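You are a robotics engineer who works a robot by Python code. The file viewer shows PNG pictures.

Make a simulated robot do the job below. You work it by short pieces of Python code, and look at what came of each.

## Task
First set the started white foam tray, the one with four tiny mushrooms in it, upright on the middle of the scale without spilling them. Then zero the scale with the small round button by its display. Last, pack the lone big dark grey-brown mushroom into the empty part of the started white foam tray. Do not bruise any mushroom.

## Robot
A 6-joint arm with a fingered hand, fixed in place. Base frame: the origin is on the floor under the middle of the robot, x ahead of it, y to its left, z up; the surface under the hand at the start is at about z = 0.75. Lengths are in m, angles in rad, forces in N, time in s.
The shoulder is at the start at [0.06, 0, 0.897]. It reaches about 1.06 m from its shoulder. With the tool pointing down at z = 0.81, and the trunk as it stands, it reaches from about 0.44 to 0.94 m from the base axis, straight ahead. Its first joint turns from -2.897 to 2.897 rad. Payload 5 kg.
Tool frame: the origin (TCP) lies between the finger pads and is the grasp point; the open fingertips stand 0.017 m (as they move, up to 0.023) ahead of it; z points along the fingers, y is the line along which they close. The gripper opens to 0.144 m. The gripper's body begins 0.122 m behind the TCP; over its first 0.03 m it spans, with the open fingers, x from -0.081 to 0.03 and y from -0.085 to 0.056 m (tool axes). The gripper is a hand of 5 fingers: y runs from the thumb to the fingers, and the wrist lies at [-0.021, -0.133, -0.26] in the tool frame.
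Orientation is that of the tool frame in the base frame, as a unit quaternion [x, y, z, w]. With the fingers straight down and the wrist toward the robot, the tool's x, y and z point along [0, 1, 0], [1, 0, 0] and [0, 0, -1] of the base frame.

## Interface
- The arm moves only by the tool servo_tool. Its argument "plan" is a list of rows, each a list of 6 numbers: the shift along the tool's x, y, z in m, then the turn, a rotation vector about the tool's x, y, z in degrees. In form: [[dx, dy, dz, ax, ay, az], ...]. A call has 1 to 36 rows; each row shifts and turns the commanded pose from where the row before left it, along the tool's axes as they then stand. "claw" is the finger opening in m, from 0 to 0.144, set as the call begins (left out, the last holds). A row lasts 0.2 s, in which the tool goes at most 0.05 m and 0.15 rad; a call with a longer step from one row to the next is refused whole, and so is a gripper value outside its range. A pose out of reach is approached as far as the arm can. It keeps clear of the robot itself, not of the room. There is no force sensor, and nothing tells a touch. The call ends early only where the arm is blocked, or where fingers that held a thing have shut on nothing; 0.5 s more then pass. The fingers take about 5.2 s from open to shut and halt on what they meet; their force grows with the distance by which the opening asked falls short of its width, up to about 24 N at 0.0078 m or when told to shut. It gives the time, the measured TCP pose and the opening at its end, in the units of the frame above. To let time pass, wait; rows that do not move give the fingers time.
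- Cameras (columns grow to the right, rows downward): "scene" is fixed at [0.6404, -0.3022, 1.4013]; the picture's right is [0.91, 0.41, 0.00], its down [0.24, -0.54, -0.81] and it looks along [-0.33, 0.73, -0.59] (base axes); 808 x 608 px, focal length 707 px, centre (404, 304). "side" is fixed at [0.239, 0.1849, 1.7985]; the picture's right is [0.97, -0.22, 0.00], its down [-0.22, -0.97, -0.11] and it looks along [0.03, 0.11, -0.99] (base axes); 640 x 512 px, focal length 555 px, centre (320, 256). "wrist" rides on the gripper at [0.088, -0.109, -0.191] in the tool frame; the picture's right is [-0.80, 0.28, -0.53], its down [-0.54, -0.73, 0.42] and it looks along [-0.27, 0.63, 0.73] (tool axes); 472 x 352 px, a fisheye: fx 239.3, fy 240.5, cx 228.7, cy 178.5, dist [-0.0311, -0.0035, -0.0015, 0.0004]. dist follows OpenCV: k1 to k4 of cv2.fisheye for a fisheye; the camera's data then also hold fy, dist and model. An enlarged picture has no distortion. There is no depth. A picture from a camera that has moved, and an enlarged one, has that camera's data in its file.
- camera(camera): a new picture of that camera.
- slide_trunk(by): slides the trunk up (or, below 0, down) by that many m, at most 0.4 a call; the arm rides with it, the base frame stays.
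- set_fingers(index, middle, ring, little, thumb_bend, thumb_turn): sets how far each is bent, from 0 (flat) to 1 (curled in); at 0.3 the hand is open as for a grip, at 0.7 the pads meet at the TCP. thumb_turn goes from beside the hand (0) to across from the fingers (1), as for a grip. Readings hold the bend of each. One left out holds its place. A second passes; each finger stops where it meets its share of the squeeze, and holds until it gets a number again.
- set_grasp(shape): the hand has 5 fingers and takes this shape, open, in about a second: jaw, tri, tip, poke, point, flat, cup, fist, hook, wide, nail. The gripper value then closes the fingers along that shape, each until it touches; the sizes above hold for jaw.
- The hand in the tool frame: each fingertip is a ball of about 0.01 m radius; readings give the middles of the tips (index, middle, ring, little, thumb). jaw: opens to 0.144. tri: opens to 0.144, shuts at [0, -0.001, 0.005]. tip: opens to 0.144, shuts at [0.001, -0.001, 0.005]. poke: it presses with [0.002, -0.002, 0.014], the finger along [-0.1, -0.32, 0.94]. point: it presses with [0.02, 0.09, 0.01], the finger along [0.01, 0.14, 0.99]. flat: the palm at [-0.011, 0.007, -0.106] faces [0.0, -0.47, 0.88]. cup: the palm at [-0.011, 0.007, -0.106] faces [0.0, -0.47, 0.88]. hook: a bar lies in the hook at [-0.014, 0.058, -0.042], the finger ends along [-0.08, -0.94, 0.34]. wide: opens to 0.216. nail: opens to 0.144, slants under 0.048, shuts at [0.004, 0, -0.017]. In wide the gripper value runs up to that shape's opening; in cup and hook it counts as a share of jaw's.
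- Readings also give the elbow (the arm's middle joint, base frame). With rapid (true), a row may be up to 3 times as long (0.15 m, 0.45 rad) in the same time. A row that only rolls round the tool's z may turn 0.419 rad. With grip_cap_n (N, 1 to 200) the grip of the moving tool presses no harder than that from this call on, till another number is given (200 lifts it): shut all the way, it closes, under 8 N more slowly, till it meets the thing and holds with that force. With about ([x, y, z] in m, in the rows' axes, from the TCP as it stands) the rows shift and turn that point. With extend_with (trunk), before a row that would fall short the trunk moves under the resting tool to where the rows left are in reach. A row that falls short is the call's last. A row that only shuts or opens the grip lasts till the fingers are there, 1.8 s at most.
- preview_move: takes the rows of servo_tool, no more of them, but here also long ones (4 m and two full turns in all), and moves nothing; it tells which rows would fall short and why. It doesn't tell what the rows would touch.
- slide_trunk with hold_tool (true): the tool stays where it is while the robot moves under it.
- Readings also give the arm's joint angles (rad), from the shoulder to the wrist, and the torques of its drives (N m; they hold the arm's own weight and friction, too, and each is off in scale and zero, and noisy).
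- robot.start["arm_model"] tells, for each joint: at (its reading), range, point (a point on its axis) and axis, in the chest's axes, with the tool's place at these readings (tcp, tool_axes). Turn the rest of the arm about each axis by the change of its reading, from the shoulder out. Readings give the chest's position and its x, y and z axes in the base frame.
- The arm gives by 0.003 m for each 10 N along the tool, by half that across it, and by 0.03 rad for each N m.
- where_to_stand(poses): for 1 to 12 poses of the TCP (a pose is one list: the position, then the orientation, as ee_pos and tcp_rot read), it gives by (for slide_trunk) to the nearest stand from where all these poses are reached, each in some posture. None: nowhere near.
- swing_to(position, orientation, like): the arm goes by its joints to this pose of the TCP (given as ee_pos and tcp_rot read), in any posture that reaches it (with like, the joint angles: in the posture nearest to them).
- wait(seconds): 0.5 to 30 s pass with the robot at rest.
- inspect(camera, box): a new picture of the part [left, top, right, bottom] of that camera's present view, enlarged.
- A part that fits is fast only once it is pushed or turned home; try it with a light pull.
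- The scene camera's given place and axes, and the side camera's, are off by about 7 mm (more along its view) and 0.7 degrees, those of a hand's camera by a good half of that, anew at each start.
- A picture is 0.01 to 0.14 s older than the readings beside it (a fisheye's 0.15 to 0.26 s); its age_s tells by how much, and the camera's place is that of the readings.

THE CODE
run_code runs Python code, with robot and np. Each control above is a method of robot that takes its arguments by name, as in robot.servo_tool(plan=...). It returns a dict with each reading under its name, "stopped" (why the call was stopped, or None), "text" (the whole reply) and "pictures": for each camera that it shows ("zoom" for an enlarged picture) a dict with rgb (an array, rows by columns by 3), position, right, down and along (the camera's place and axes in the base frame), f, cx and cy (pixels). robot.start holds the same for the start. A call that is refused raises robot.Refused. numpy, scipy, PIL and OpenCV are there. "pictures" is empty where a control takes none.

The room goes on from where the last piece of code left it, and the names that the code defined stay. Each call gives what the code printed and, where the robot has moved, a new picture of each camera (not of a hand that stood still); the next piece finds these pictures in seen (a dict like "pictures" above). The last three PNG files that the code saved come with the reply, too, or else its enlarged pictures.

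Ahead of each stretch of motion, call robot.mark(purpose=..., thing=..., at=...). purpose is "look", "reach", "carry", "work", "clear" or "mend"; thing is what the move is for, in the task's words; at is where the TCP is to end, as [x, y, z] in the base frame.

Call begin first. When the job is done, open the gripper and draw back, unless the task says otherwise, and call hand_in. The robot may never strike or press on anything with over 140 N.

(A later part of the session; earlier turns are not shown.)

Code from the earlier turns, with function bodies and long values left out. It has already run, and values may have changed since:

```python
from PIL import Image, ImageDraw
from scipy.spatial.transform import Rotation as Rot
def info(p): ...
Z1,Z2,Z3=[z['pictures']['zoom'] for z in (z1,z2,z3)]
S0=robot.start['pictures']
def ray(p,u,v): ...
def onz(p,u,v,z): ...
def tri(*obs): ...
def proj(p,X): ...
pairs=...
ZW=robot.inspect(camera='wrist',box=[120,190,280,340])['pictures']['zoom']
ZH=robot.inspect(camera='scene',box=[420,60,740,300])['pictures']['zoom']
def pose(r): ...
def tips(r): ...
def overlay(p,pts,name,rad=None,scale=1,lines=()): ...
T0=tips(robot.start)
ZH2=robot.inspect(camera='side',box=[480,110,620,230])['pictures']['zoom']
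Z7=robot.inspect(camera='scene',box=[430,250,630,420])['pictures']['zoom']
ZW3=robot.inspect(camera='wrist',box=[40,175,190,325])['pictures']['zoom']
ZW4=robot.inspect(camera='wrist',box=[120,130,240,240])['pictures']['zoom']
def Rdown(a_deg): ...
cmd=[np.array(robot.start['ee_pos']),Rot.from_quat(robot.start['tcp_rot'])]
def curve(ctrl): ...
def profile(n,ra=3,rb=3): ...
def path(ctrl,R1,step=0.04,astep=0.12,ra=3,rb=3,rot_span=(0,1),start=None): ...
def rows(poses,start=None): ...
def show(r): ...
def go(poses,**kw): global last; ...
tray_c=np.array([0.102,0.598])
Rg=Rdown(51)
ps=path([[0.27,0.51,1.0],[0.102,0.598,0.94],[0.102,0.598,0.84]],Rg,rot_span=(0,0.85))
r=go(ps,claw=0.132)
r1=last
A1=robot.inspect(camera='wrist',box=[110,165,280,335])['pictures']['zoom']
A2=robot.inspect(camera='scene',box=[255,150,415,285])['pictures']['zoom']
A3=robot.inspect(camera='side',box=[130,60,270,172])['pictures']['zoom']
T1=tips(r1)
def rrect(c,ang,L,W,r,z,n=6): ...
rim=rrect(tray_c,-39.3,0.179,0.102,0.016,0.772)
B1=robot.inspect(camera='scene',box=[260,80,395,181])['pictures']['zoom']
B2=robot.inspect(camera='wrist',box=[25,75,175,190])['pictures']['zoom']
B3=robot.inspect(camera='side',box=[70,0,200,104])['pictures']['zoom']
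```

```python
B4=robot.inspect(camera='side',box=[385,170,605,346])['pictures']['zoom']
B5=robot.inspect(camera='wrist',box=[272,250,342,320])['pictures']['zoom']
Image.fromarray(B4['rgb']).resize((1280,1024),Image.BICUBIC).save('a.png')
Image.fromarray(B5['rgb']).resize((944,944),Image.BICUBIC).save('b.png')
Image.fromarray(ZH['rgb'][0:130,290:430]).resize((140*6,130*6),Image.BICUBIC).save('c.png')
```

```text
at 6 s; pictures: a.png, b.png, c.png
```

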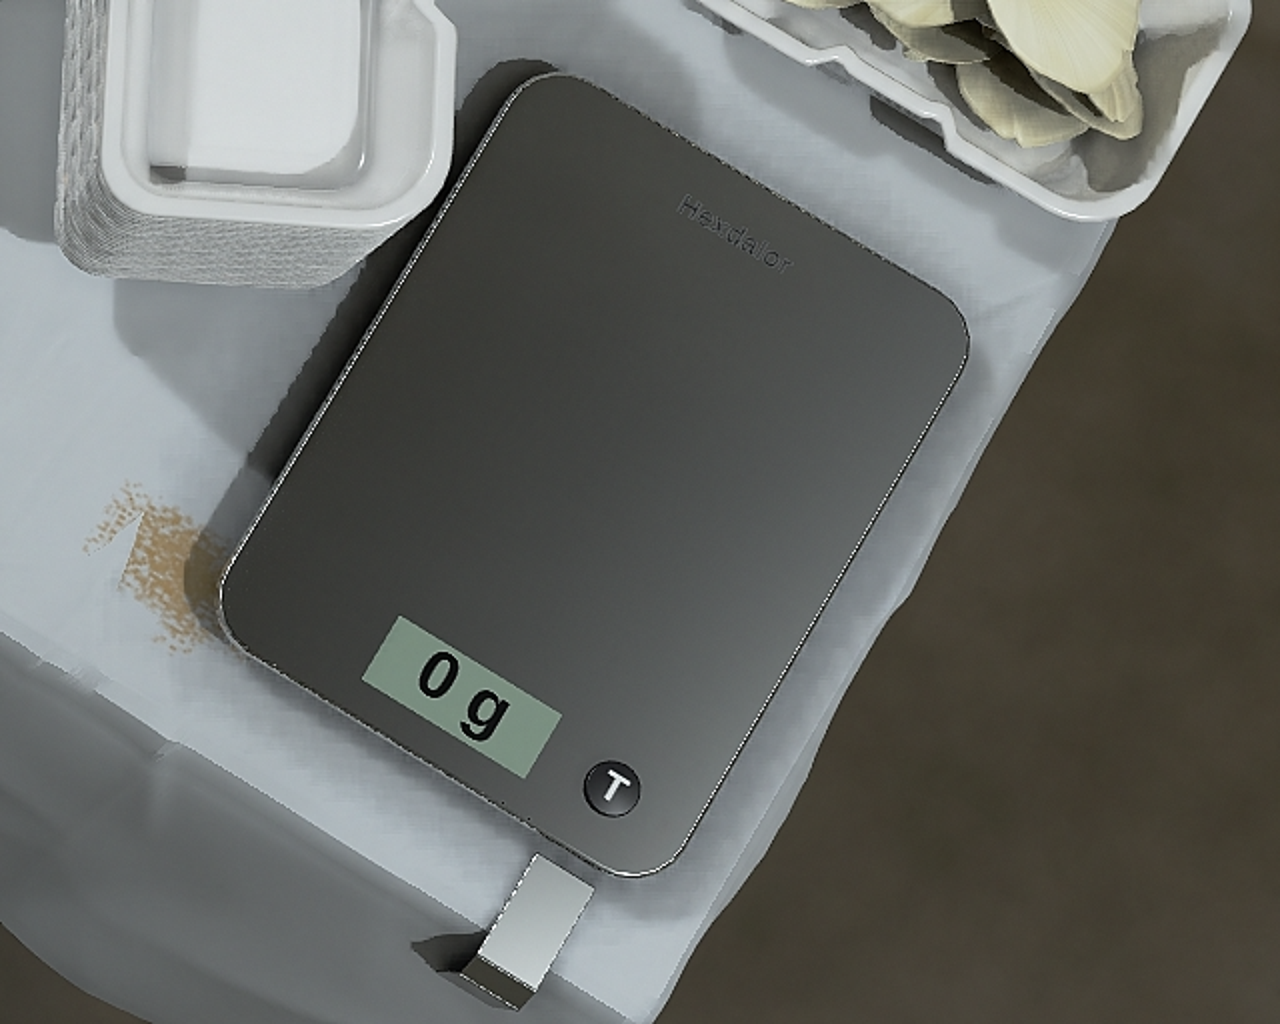

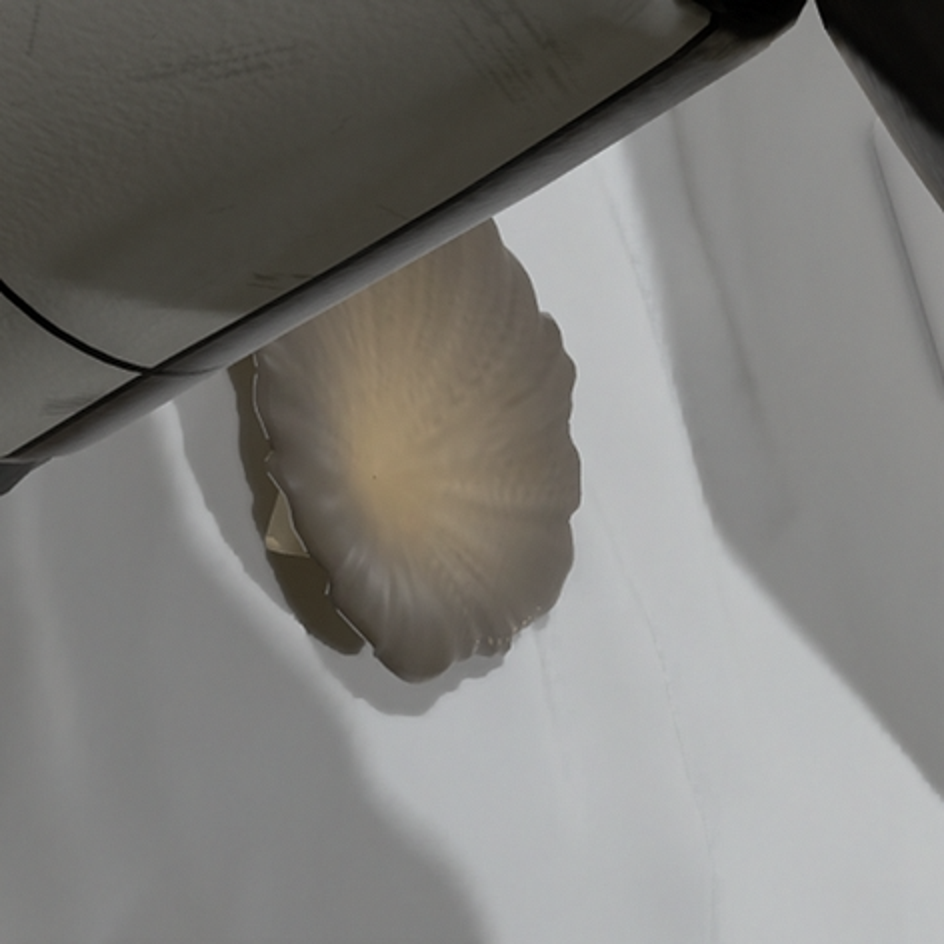

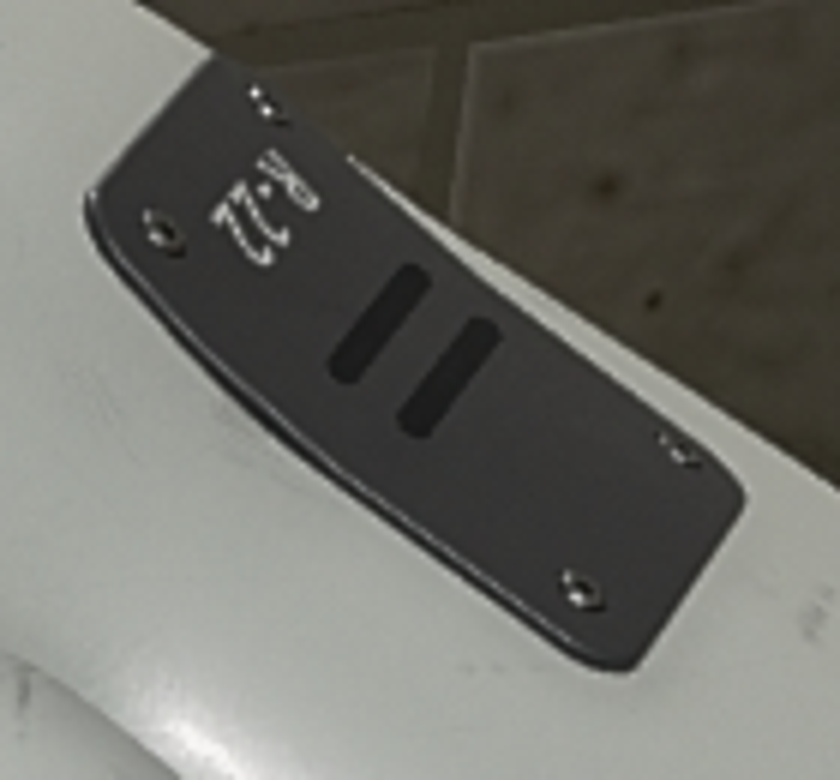

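```python
from scipy.optimize import least_squares
def camname(p):
    if np.allclose(p['position'],S0['scene']['position'],atol=2e-3): return 0
    if np.allclose(p['position'],S0['side']['position'],atol=2e-3): return 1
    return 2
CAL=np.zeros((3,6))
def C(p,cal=None):
    c=(CAL if cal is None else cal)[camname(p)]
    M=np.stack([p['right'],p['down'],p['along']],1)
    M2=M@Rot.from_rotvec(c[3:]).as_matrix()
    q=dict(p);q['position']=np.array(p['position'])+M@c[:3];q['right'],q['down'],q['along']=M2.T
    return q
W={k:list(v) for k,v in pairs.items() if k not in('wall_edge','mtip','mn2','mnotch')}
W['clip3'].append((ZW,375,319));W['clip4'].append((ZW,358,331))
W['mcen']+= [(B5,375/2,477/2)]
W['H']=[(Z3,573,163),(ZW4,240,377),(B4,690/2,207/2)]
W['r']=[(Z3,631,234),(ZW4,297,361),(B4,786/2,266/2)]
W['stem1'].append((A1,414/2,381/2));W['stem2'].append((A1,412/2,335/2));W['stem3'].append((A1,441/2,284/2));W['stem4'].append((A1,461/2,252/2))
W['dent2'].append((A1,412/2,511/2))
W['hole']=[(B1,241,598),(B3,78,230),(B2,122.5,199.5)]
W['logo']=[(Z1,454,37),(B3,397,225),(B2,365.5,262)]
W['piece']=[(Z7,655,130),(S0['side'],412,41),(S0['wrist'],19,161)]
r0=robot.start
Hh={'Rw':[(ZH2,222,164,r0),(A3,130,91,r1),(B3,434,394,r1),(ZH,290+266/6,104/6,r0)],
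 '2w':[(ZH2,248,253,r0),(A3,197,125,r1),(B3,507,429,r1),(ZH,290+163/6,232/6,r0)],
 'Rf':[(ZH2,291,162,r0),(A3,179,44,r1),(B3,489,344,r1),(ZH,290+680/6,446/6,r0)],
 '2f':[(ZH2,316,248,r0),(A3,243,78,r1),(B3,560,379,r1),(ZH,290+582/6,590/6,r0),(B1,412,222,r1)]}
Known=[(ZH,155,436,T0[4],0.003),(A2,183,300,T1[4],0.003),(A2,591,228,T1[1],0.003),(A1,690/2,38/2,T1[0],0.002),(A1,762/2,76/2,T1[1],0.002)]
SIG={'piece':0.002,'dent1':0.0012,'dent2':0.0012,'mcen':0.001,'stem1':0.001,'stem2':0.001,'stem3':0.001,'stem4':0.001}
level=[['disp1','disp2','disp3','disp4','H','r']]
def rerr(p,u,v,X,cal):
    o,d=ray(C(p,cal),u,v); return np.cross(X-o,d)
def BA():
    global CAL,PW,PH
    wk=list(W);hk=list(Hh)
    x0=[np.zeros(18)]+[tri(*W[k])[0] for k in wk]+[np.array([-0.02,-0.02,-0.17]) for k in hk]
    x0=np.concatenate(x0)
    def f(x,verb=False):
        cal=x[:18].reshape(3,6);o=[]
        o.append((cal[:2]/np.array([.004,.004,.007,.007,.007,.007])).ravel());o.append(cal[2]/np.array([.0025,.0025,.004,.0045,.0045,.0045]))
        X=x[18:].reshape(-1,3)
        for i,k in enumerate(wk):
            e=[rerr(p,u,v,X[i],cal) for p,u,v in W[k]]
            o+=[a/(SIG.get(k,0.0006)*(1.6 if camname(ob[0])==2 else 1)) for a,ob in zip(e,W[k])]
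            if verb: print(k,X[i],np.round([1000*np.linalg.norm(a) for a in e],1))
        for i,k in enumerate(hk):
            e=[rerr(p,u,v,pose(r)[0]+pose(r)[1].apply(X[len(wk)+i]),cal) for p,u,v,r in Hh[k]]
            o+=[a/0.002 for a in e]
            if verb: print(k,X[len(wk)+i],np.round([1000*np.linalg.norm(a) for a in e],1))
        for p,u,v,Y,s in Known:
            e=rerr(p,u,v,Y,cal);o.append(e/s)
            if verb: print('known',np.linalg.norm(e))
        for L in level:
            zs=np.array([X[wk.index(k)][2] for k in L]);o.append((zs-zs.mean())/0.0005)
        return np.concatenate(o)
    s=least_squares(f,x0,loss='soft_l1',x_scale=0.005,max_nfev=30);f(s.x,True)
    CAL=s.x[:18].reshape(3,6);print(CAL)
    X=s.x[18:].reshape(-1,3);PW=dict(zip(wk,X));PH=dict(zip(hk,X[len(wk):]))
BA()
```

```text
button [0.553  0.1385 0.7713] [0.2 0.2]
disp1 [0.4846 0.1899 0.7689] [0.1 0.1]
disp2 [0.5012 0.2065 0.7688] [0.3 0.3]
disp3 [0.5435 0.1645 0.7689] [0. 0.]
disp4 [0.5271 0.1472 0.7689] [0.3 0.3]
clip1 [0.5296 0.1231 0.7512] [0.2 0.2]
clip2 [0.5445 0.1077 0.7516] [0. 0.]
clip3 [0.5181 0.0814 0.752 ] [0.3 0.4 0.4]
clip4 [0.5032 0.0963 0.7519] [0.1 0.3 0.6]
stem1 [0.0721 0.5972 0.7577] [0.2 0.3 0.3]
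stem2 [0.073  0.6088 0.7599] [0.3 0.1 0.4]
stem3 [0.0858 0.6217 0.7574] [0.1 0.1 0.1]
stem4 [0.0936 0.6297 0.7574] [0.2 0.  0.6]
mcen [0.2634 0.4777 0.7692] [0.3 0.3 0.6]
dent1 [0.0944 0.5343 0.7837] [0.1 0.1]
dent2 [0.0553 0.5661 0.7845] [0.3 0.4 0.5]
H [0.6251 0.314  0.769 ] [0.4 0.8 0.7]
r [0.6511 0.2881 0.7687] [0.3 0.6 0.2]
hole [-0.0852  0.8018  0.7617] [0.1 0.2 0.3]
logo [0.0385 0.7753 0.7623] [0.1 0.1 0.1]
piece [0.5415 0.6762 0.7521] [0.1 0.3 0.9]
Rw [-0.0061 -0.028  -0.1789] [0.6 0.5 0.1 0.3]
2w [-0.0303 -0.0279 -0.1788] [0.7 0.5 0.2 0.2]
Rf [-0.0057 -0.0023 -0.1626] [0.3 0.3 0.3 0.1]
2f [-0.0297 -0.0026 -0.1623] [0.3 0.5 0.5 0.1 0.2]
known 0.002064596950782434
known 0.0037283530392703216
known 0.004246333668302579
known 0.0008458679154461996
known 0.0008026312890910264
[[ 0.001   0.0014  0.0101  0.0059 -0.0002  0.0099]
 [ 0.      0.0012  0.0046  0.0004  0.0029 -0.0009]
 [-0.0009  0.0017  0.0037  0.0001  0.0021  0.0025]]
at 6 s; pictures: none, as the robot has not moved
```

```python
def sd_rrect(Pxy,c,ang,L,Wd,r):
    a=np.radians(ang);d=np.atleast_2d(Pxy)[:,:2]-c
    q=np.abs(np.stack([d@[np.cos(a),np.sin(a)],d@[-np.sin(a),np.cos(a)]],1))-np.array([L/2-r,Wd/2-r])
    return np.linalg.norm(np.maximum(q,0),axis=1)+np.minimum(q.max(1),0)-r
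def fit_rrect(obs,x0,fix=()):
    x0=np.array(x0,float)
    def f(x):
        Q=np.array([onz(C(p),u,v,x[6]) for p,u,v in obs])
        return np.r_[sd_rrect(Q,x[:2],x[2],x[3],x[4],x[5]),[10*(x[i]-x0[i]) for i in fix]]
    s=least_squares(f,x0,x_scale=[.01,.01,5,.01,.01,.01,.01]);print('fit',s.x,'rms',np.sqrt(np.mean(s.fun**2)));return s.x
obs=[(Z2,*a) for a in [(215,79),(548,239),(570,303),(493,449),(415,474),(92,317),(70,238),(148,96),(183,71),(575,277),(460,474),(66,275)]]
obs+=[(Z1,*a) for a in [(432,146),(615,351),(165,175),(355,127),(120,212),(395,126)]]
obs+=[(A1,a/2,b/2) for a,b in [(440,87),(745,281),(345,106),(225,292),(255,432),(400,505),(211,345),(395,73),(745,663)]]
TR=fit_rrect(obs,[0.108,0.59,-39,0.177,0.1,0.016,0.785])
obs=[(B4,a/2,b/2) for a,b in [(590,84),(940,291),(960,377),(680,847),(590,865),(250,657),(232,560),(505,103),(545,72),(970,338),(636,876),(220,605)]]
SC=fit_rrect(obs,[0.577,0.24,-45,0.17,0.22,0.016,0.769],fix=[6])
print('stack dent',tri((C(Z7),487,287),(C(ZW3),380,141)))
for u,v in [(425,56),(635,150),(375,372),(153,260)]: print(onz(C(Z7),u,v,0.878))
rim=rrect(TR[:2],*TR[2:])
overlay(C(A1),T1[[0,1,4]],'a.png',0.01,2,[rim]);overlay(C(A2),T1[[0,1,4]],'b.png',0.01,1,[rim,rrect(TR[:2],TR[2],0.145,0.07,0.012,0.75)])
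```

```text
fit [  0.1076   0.5892 -39.3279   0.1755   0.1001   0.02     0.7855] rms 0.0008063389830944253
fit [  0.5736   0.2378 -44.8628   0.1679   0.2187   0.0196   0.769 ] rms 0.0006323104359654489
stack dent (array([0.5273, 0.3753, 0.8757]), [0.0005, 0.0005])
[0.4719 0.5004 0.878 ]
[0.5565 0.4703 0.878 ]
[0.5068 0.316  0.878 ]
[0.4223 0.3426 0.878 ]
at 6 s; pictures: a.png, b.png
```

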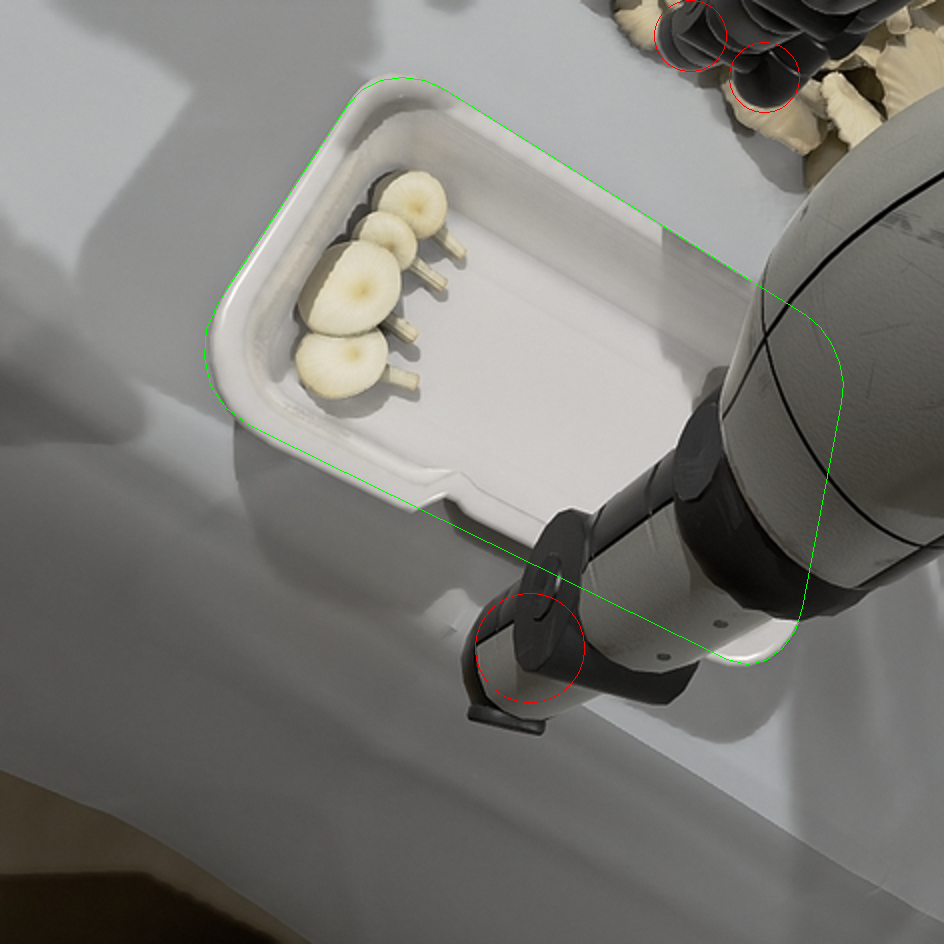

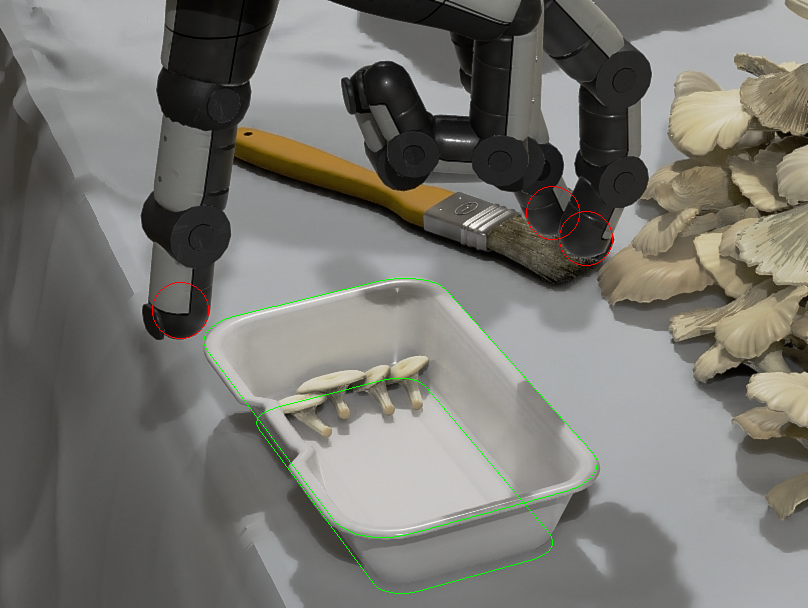

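```python
Rg=Rdown(50.8); yv=Rg.apply([0,1,0])
G=np.array([0.108,0.589,0.7835])+0.0035*yv
robot.mark(purpose='reach',thing='started white foam tray',at=G.tolist())
r=go(path([G+[0,0,0.035],G],Rg,step=0.018,ra=1,rb=2),claw=0.12)
r=go([tuple(cmd)],claw=0.0,grip_cap_n=4)
print(r['text'])
D1=robot.inspect(camera='scene',box=[255,170,415,290])['pictures']['zoom']
D2=robot.inspect(camera='wrist',box=[110,140,300,335])['pictures']['zoom']
```

```text
t 6.9 stopped None pos [0.1114 0.5904 0.7856] err [ 0.0012 -0.0013  0.0021] roterr deg [-0.25 -0.03 -0.06] open 0.1182
 bend [0.37, 0.37, 0.95, 0.96, 0.37, 0.98] tips [[0.0123, 0.0696, 0.0063], [-0.0131, 0.0696, 0.0058], [-0.0353, -0.0094, -0.0786], [-0.0518, -0.0115, -0.0881], [-0.0006, -0.0716, 0.0046]]
 q [-1.606, 0.199, 0.0, 1.943, -0.934, 0.724, 1.066] tau [-0.97, -25.26, -0.77, -13.91, -1.4, -1.2, 0.14] trunk [-0.306, 0.284]
t 8.4 stopped None pos [0.1114 0.5903 0.7851] err [ 0.0012 -0.0014  0.0016] roterr deg [-0.25 -0.03 -0.06] open 0.1001
 bend [0.43, 0.43, 0.97, 0.98, 0.42, 0.99] tips [[0.0125, 0.0575, 0.0057], [-0.0119, 0.0586, 0.0059], [-0.0342, -0.0101, -0.0834], [-0.051, -0.0113, -0.0926], [0.0001, -0.0607, 0.0042]]
 q [-1.606, 0.199, 0.0, 1.944, -0.937, 0.723, 1.07] tau [-0.13, -25.44, -0.42, -13.86, -1.25, -1.07, 0.07] trunk [-0.306, 0.284]
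clock: 8.4
ee_pos: [0.1114, 0.5903, 0.7851]
tcp_rot: [0.336, 0.942, -0.002, 0.001]
opening: 0.1001
shape: tri
bend: [0.43, 0.43, 0.97, 0.98, 0.42, 0.99]
fingertips: [[0.0125, 0.0575, 0.0057], [-0.0119, 0.0586, 0.0059], [-0.0342, -0.0101, -0.0834], [-0.051, -0.0113, -0.0926], [0.0001, -0.0607, 0.0042]]
joint angles: [-1.606, 0.199, 0.0, 1.944, -0.937, 0.723, 1.07]
joint torques: [-0.13, -25.44, -0.42, -13.86, -1.25, -1.07, 0.07]
elbow: [0.0579, 0.108, 1.2352]
joints allow a turn about the tool's z of: [2.443, -0.349]
trunk travel left (down, up): [-0.306, 0.284]
chest position: [0.0002, 0.0019, 0.8966]
chest axes: [[1.0, 0.0, 0.0004], [0.0, 1.0, -0.0019], [-0.0004, 0.0019, 1.0]]
at 8 s; pictures: scene, wrist, side, 031_zoom.png, 032_zoom.png
```

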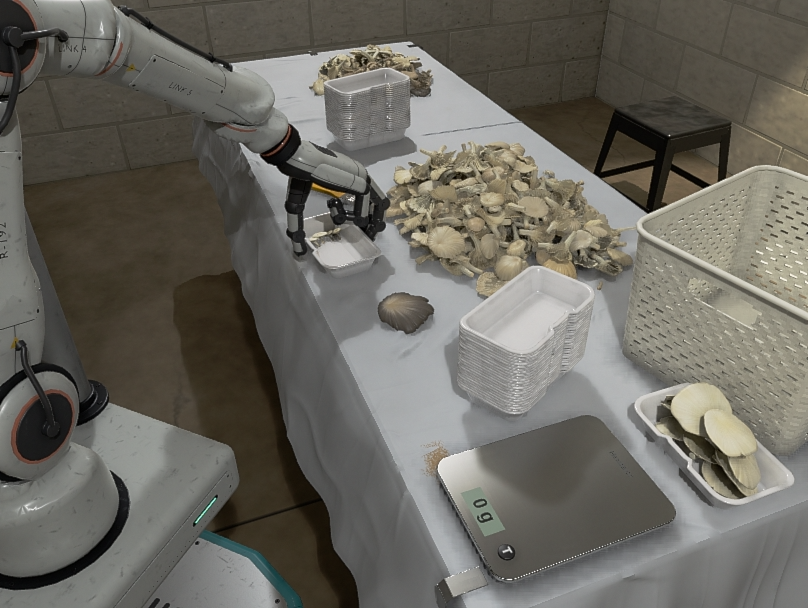

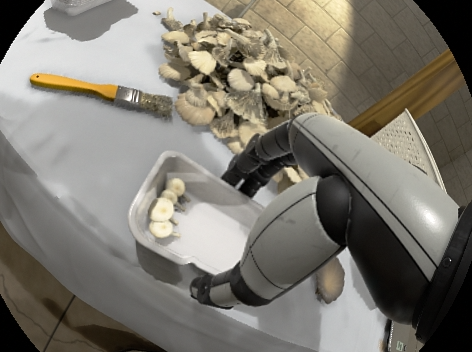

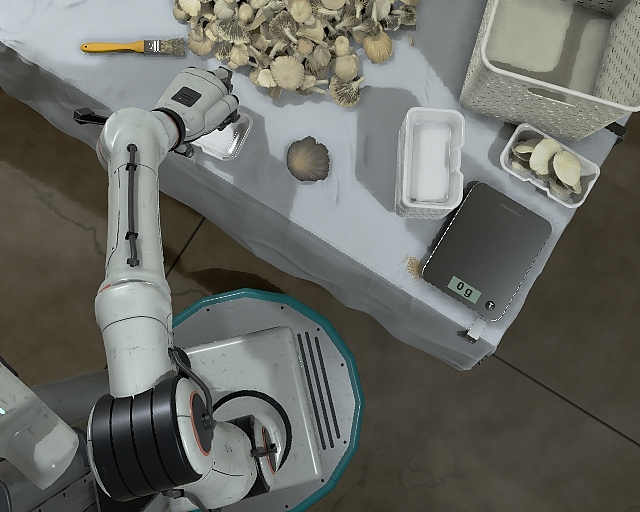

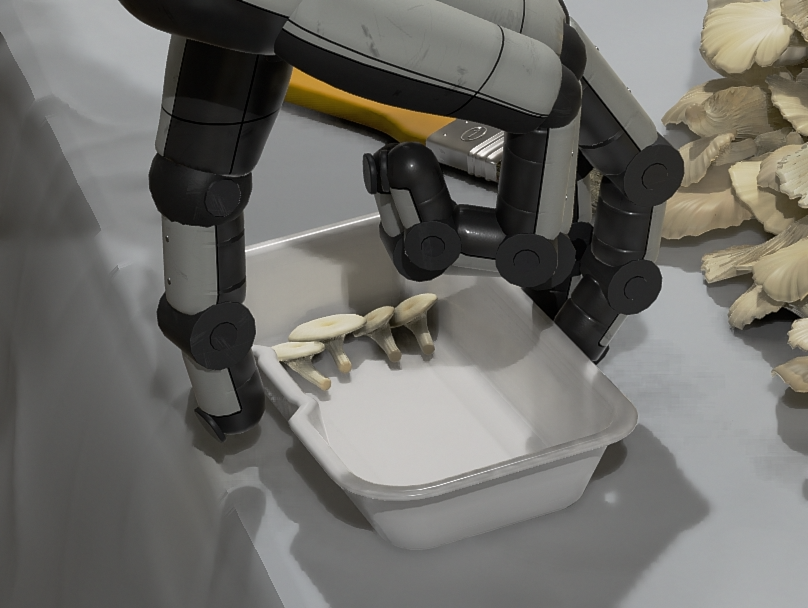

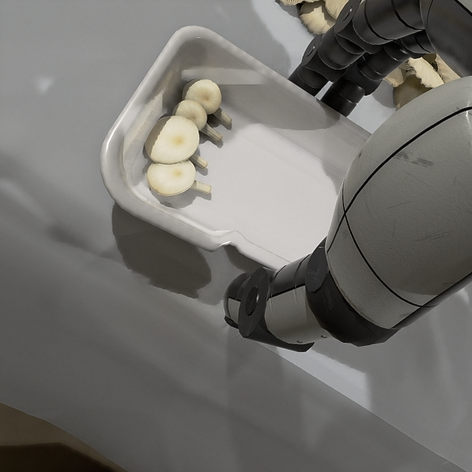

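```python
r2=last;T2=tips(r2);print(T2)
D1=robot.inspect(camera='scene',box=[255,170,415,290])
print({k:v for k,v in D1.items() if k not in('pictures',)})
D1=D1['pictures']['zoom']
D2=robot.inspect(camera='wrist',box=[110,140,300,335])['pictures']['zoom']
D3=robot.inspect(camera='side',box=[150,70,265,162])['pictures']['zoom']
overlay(C(D2),T2[[0,1,4]],'a.png',0.01,2,[rim]);overlay(C(D1),T2[[0,1,4]],'b.png',0.01,1,[rim]);overlay(C(D3),T2[[0,1,4]],'c.png',0.01,1,[rim])
```

```text
[[0.1381 0.6427 0.7792]
 [0.1577 0.6281 0.7791]
 [0.1314 0.5612 0.8686]
 [0.1437 0.5497 0.8779]
 [0.0729 0.5433 0.7811]]
{'stopped': None, 'text': '5.05 times; it has an f, cx and cy of its own', '5.05 times; it has an f, cx and cy of its own': ''}
at 8 s; pictures: a.png, b.png, c.png
```

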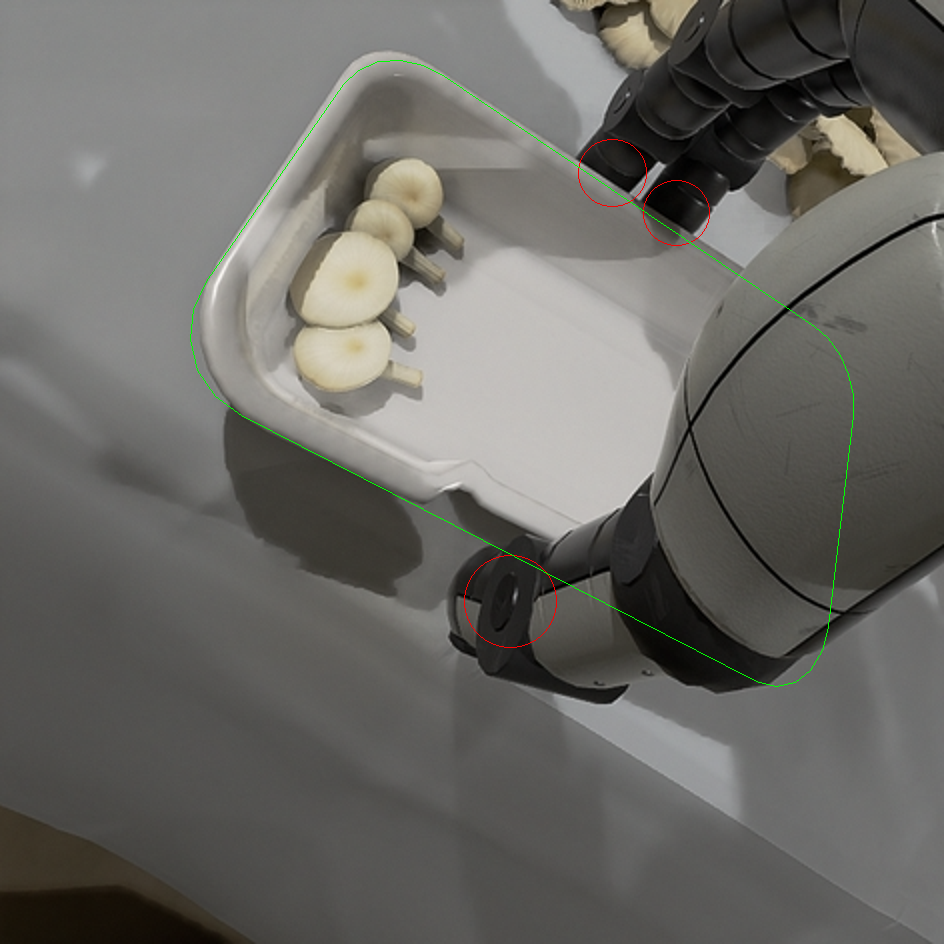

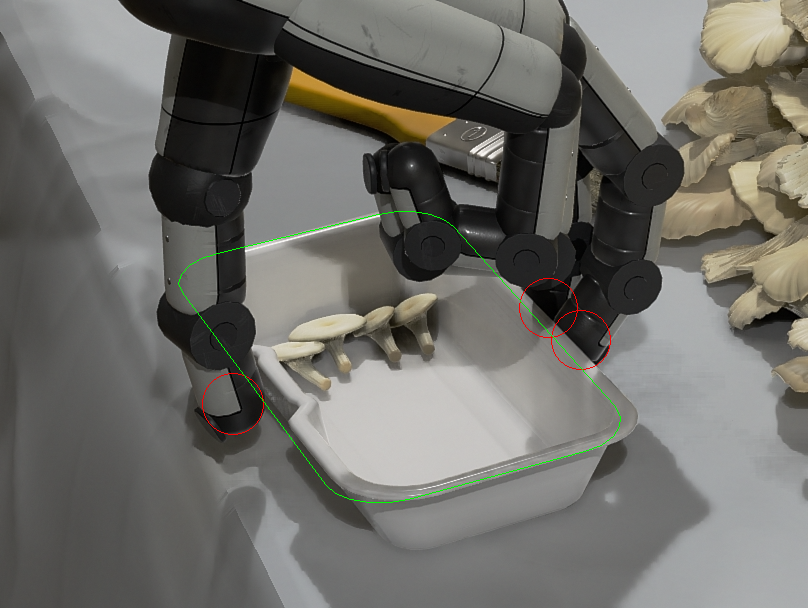

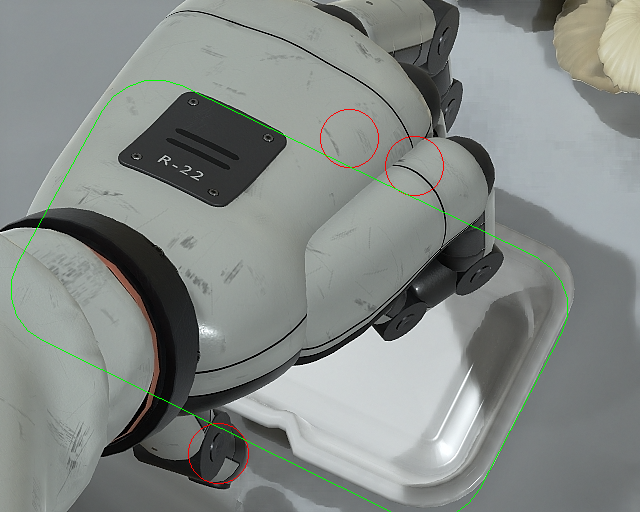

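```python
E1=robot.inspect(camera='side',box=[365,95,515,215])['pictures']['zoom']
robot.mark(purpose='carry',thing='started white foam tray',at=[0.578,0.239,0.804])
r=go(path([G+[0,0,0.045]],Rg,step=0.014,ra=2,rb=1))
r3=r
D4=robot.inspect(camera='scene',box=[255,150,415,270])['pictures']['zoom']
D5=robot.inspect(camera='wrist',box=[110,140,300,335])['pictures']['zoom']
```

```text
t 9.9 stopped None pos [0.111  0.5926 0.8306] err [0.0008 0.0009 0.0021] roterr deg [-0.08 -0.22  0.05] open 0.0993
 bend [0.43, 0.43, 1.0, 1.0, 0.42, 0.99] tips [[0.0125, 0.0575, 0.0057], [-0.0119, 0.0586, 0.0059], [-0.0358, -0.0078, -0.0879], [-0.0524, -0.0102, -0.0962], [0.0009, -0.0612, 0.0048]]
 q [-1.606, 0.147, 0.0, 1.892, -0.876, 0.817, 0.934] tau [-0.21, -23.76, -0.21, -14.93, -1.36, -1.47, 0.07] trunk [-0.306, 0.284]
at 10 s; pictures: scene, wrist, side, 037_zoom.png, 039_zoom.png, 040_zoom.png
```

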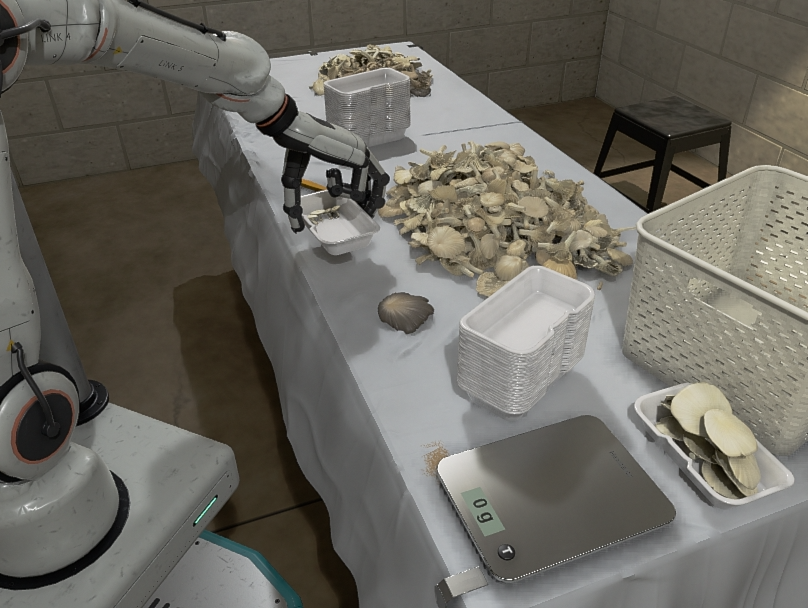

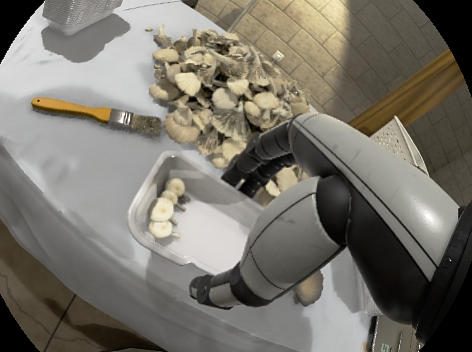

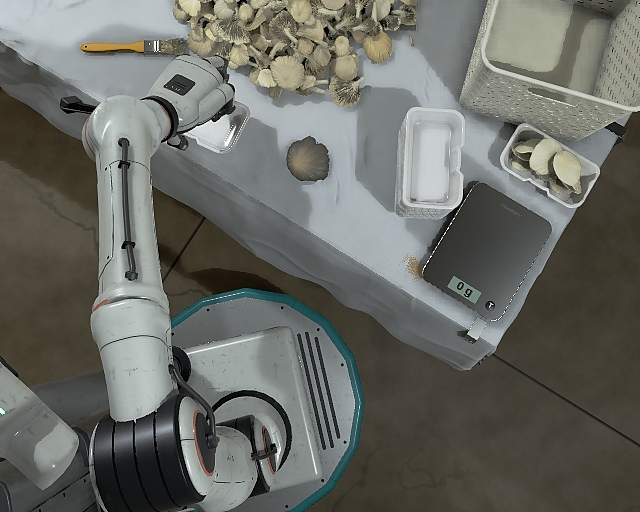

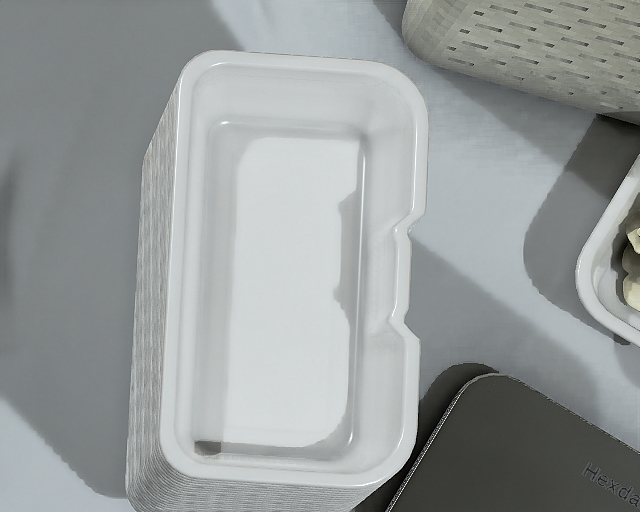

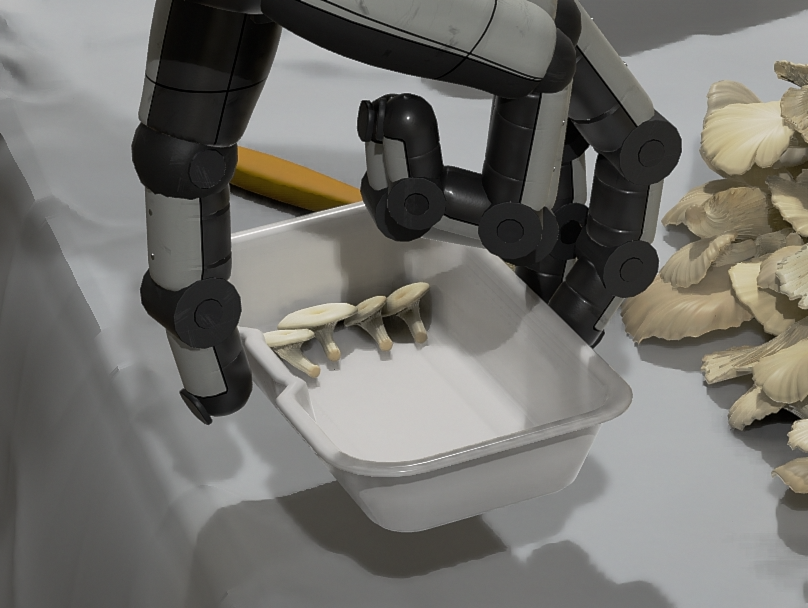

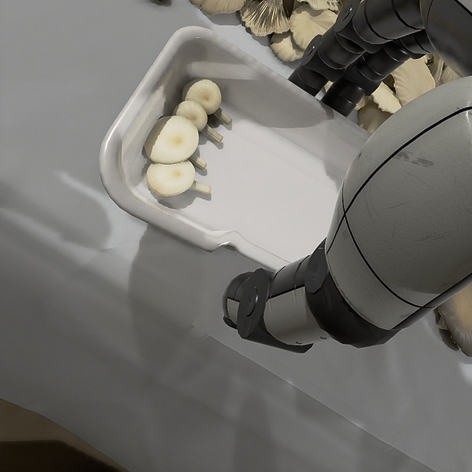

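```python
obs=[(E1,*a) for a in [(230,50),(370,61),(428,125),(427,195),(420,350),(417,425),(350,486),(215,479),(161,430),(181,90),(192,59),(412,79),(399,472),(172,466)]]
ST=fit_rrect(obs,[0.49,0.41,75,0.1755,0.1,0.02,0.876],fix=[6])
obs=[(D4,*a) for a in [(240,231),(350,204),(622,377),(560,316),(632,398)]]+[(D5,*a) for a in [(222,37),(285,78),(170,42),(108,133),(125,211),(205,249),(99,165),(192,26)]]
TH=fit_rrect(obs,[0.111,0.594,-39,0.1755,0.1001,0.02,0.831],fix=[3,4,5])
p,R=pose(r3);off=R.inv().apply(np.r_[TH[:2],TH[6]]-p);print('tray in tool',off)
stack=rrect(ST[:2],*ST[2:],n=12)
ex=np.array([np.cos(np.radians(-45)),np.sin(np.radians(-45)),0]);ey=np.array([-ex[1],ex[0],0])
Tc=np.r_[SC[:2],0]+0.002*ex+0.003*ey
print('clearance at end',sd_rrect(stack,Tc[:2],-45,0.1755,0.1,0.015).min())
Rs=Rdown(50.8+(-45-TH[2]))
Pp=Tc-Rs.apply(off*[1,1,0]);Pp[2]=G[2]+0.019
print(Pp)
ps=path([[0.12,0.58,0.93],[0.26,0.43,0.975],[0.50,0.255,0.975],Pp+0.03*ex+[0,0,0.15],Pp+0.018*ex+[0,0,0.06],Pp+0.006*ex+[0,0,0.025]],Rs,step=0.036,ra=3,rb=5,rot_span=(0,0.7))
print(len(ps))
for q,Q in ps: print(q, round(sd_rrect(stack,q[:2],-44,0.1755,0.1,0.015).min(),3), round(q[2]-0.034-0.879,3))
print(robot.preview_move(plan=rows(ps))['text'])
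```

```text
fit [ 0.4917  0.4065 73.0617  0.1752  0.1012  0.0202  0.876 ] rms 0.0008868511159498286
fit [  0.1088   0.5917 -36.4741   0.1755   0.1001   0.02     0.8302] rms 0.0007018373234696791
tray in tool [ 0.0011 -0.0021  0.0004]
clearance at end 0.012730596573717903
[0.5795 0.2391 0.8025]
27
[0.1112 0.5906 0.8371] 0.271 -0.076
[0.1139 0.5875 0.8541] 0.268 -0.059
[0.1202 0.5805 0.8784] 0.26 -0.035
[0.1332 0.5662 0.9073] 0.244 -0.006
[0.1512 0.5467 0.9299] 0.223 0.017
[0.1725 0.5237 0.9452] 0.199 0.032
[0.1955 0.4992 0.9542] 0.176 0.041
[0.2197 0.4748 0.9605] 0.143 0.048
[0.2449 0.4512 0.9655] 0.108 0.052
[0.2709 0.4282 0.9692] 0.074 0.056
[0.2976 0.4059 0.9719] 0.04 0.059
[0.3248 0.3841 0.9737] 0.007 0.061
[0.3525 0.3629 0.9747] -0.016 0.062
[0.3805 0.3421 0.975 ] -0.02 0.062
[0.4089 0.3217 0.9748] -0.026 0.062
[0.4375 0.3018 0.9742] -0.031 0.061
[0.4665 0.2824 0.9731] -0.032 0.06
[0.4961 0.264  0.9712] -0.015 0.058
[0.5265 0.2471 0.9679] -0.021 0.055
[0.558  0.2337 0.9618] 0.002 0.049
[0.5864 0.2238 0.9449] 0.029 0.032
[0.5968 0.2217 0.9126] 0.038 -0.0
[0.5938 0.2248 0.8838] 0.034 -0.029
[0.5905 0.2281 0.861 ] 0.029 -0.052
[0.5874 0.2312 0.8442] 0.025 -0.069
[0.585  0.2336 0.833 ] 0.022 -0.08
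[0.5837 0.2349 0.8275] 0.02 -0.086
every row is in reach
fingertips at the last pose, as now bent (base frame): [[0.619, 0.282, 0.823], [0.636, 0.265, 0.823], [0.602, 0.202, 0.917], [0.611, 0.189, 0.925], [0.538, 0.194, 0.824]]
at 10 s; pictures: scene, wrist, side
```

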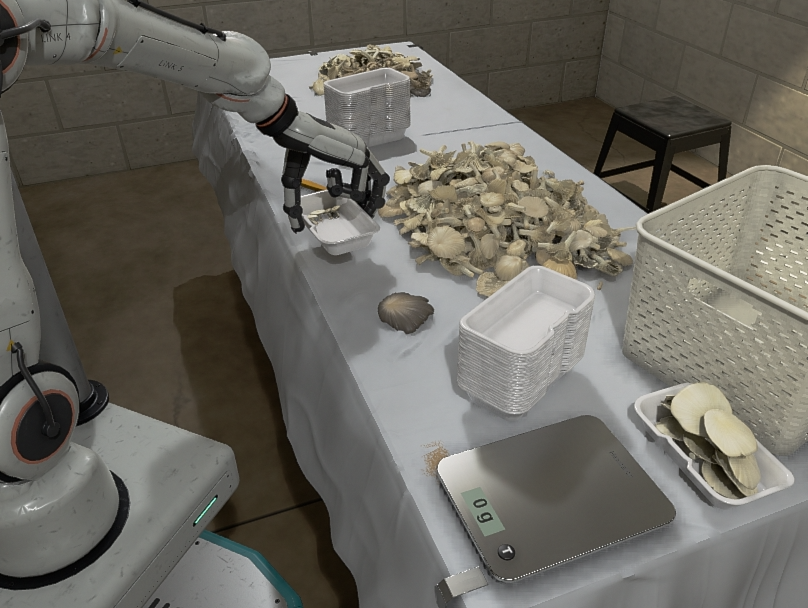

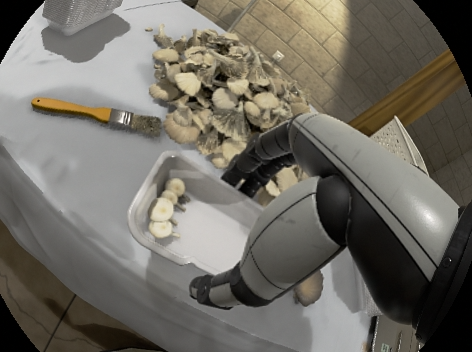

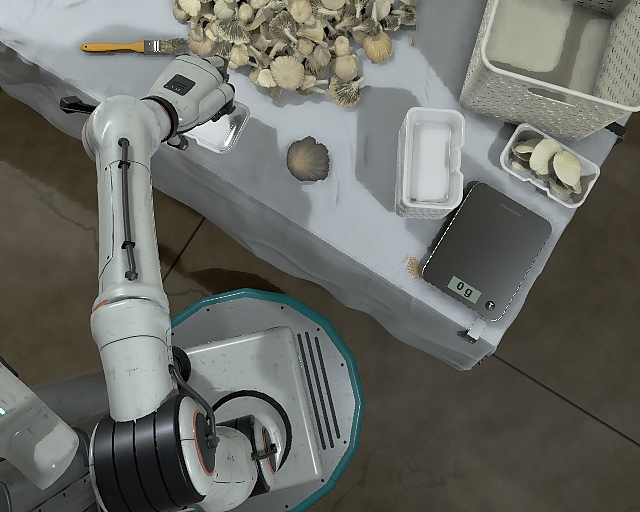

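```python
Rs=Rdown(43.0)
robot.mark(purpose='carry',thing='started white foam tray',at=Pp.tolist())
ps=path([[0.125,0.575,0.91],[0.26,0.44,0.96],[0.50,0.26,0.96],Pp+0.028*ex+[0,0,0.14],Pp+0.016*ex+[0,0,0.06],Pp+0.005*ex+[0,0,0.02]],Rs,step=0.034,ra=3,rb=5,rot_span=(0,0.7))
r=go(ps); r4=r
F1=robot.inspect(camera='scene',box=[420,330,720,600])['pictures']['zoom']
F2=robot.inspect(camera='wrist',box=[100,120,320,345])['pictures']['zoom']
F3=robot.inspect(camera='side',box=[400,170,600,330])['pictures']['zoom']
```

```text
t 15.8 stopped None pos [0.5844 0.2335 0.8238] err [ 0.0014 -0.0021  0.0013] roterr deg [ 0.11 -0.05  0.33] open 0.0964
 bend [0.43, 0.44, 1.0, 1.0, 0.43, 0.99] tips [[0.0128, 0.0571, 0.0067], [-0.012, 0.0573, 0.0068], [-0.0358, -0.0078, -0.0879], [-0.0524, -0.0102, -0.0962], [0.0015, -0.0602, 0.0041]]
 q [-0.279, 0.112, 0.0, 1.95, 0.386, 0.644, -1.037] tau [-1.23, -23.58, -0.05, -13.84, 1.13, -1.14, 0.14] trunk [-0.306, 0.284]
at 16 s; pictures: scene, wrist, side, 045_zoom.png, 046_zoom.png, 047_zoom.png
```

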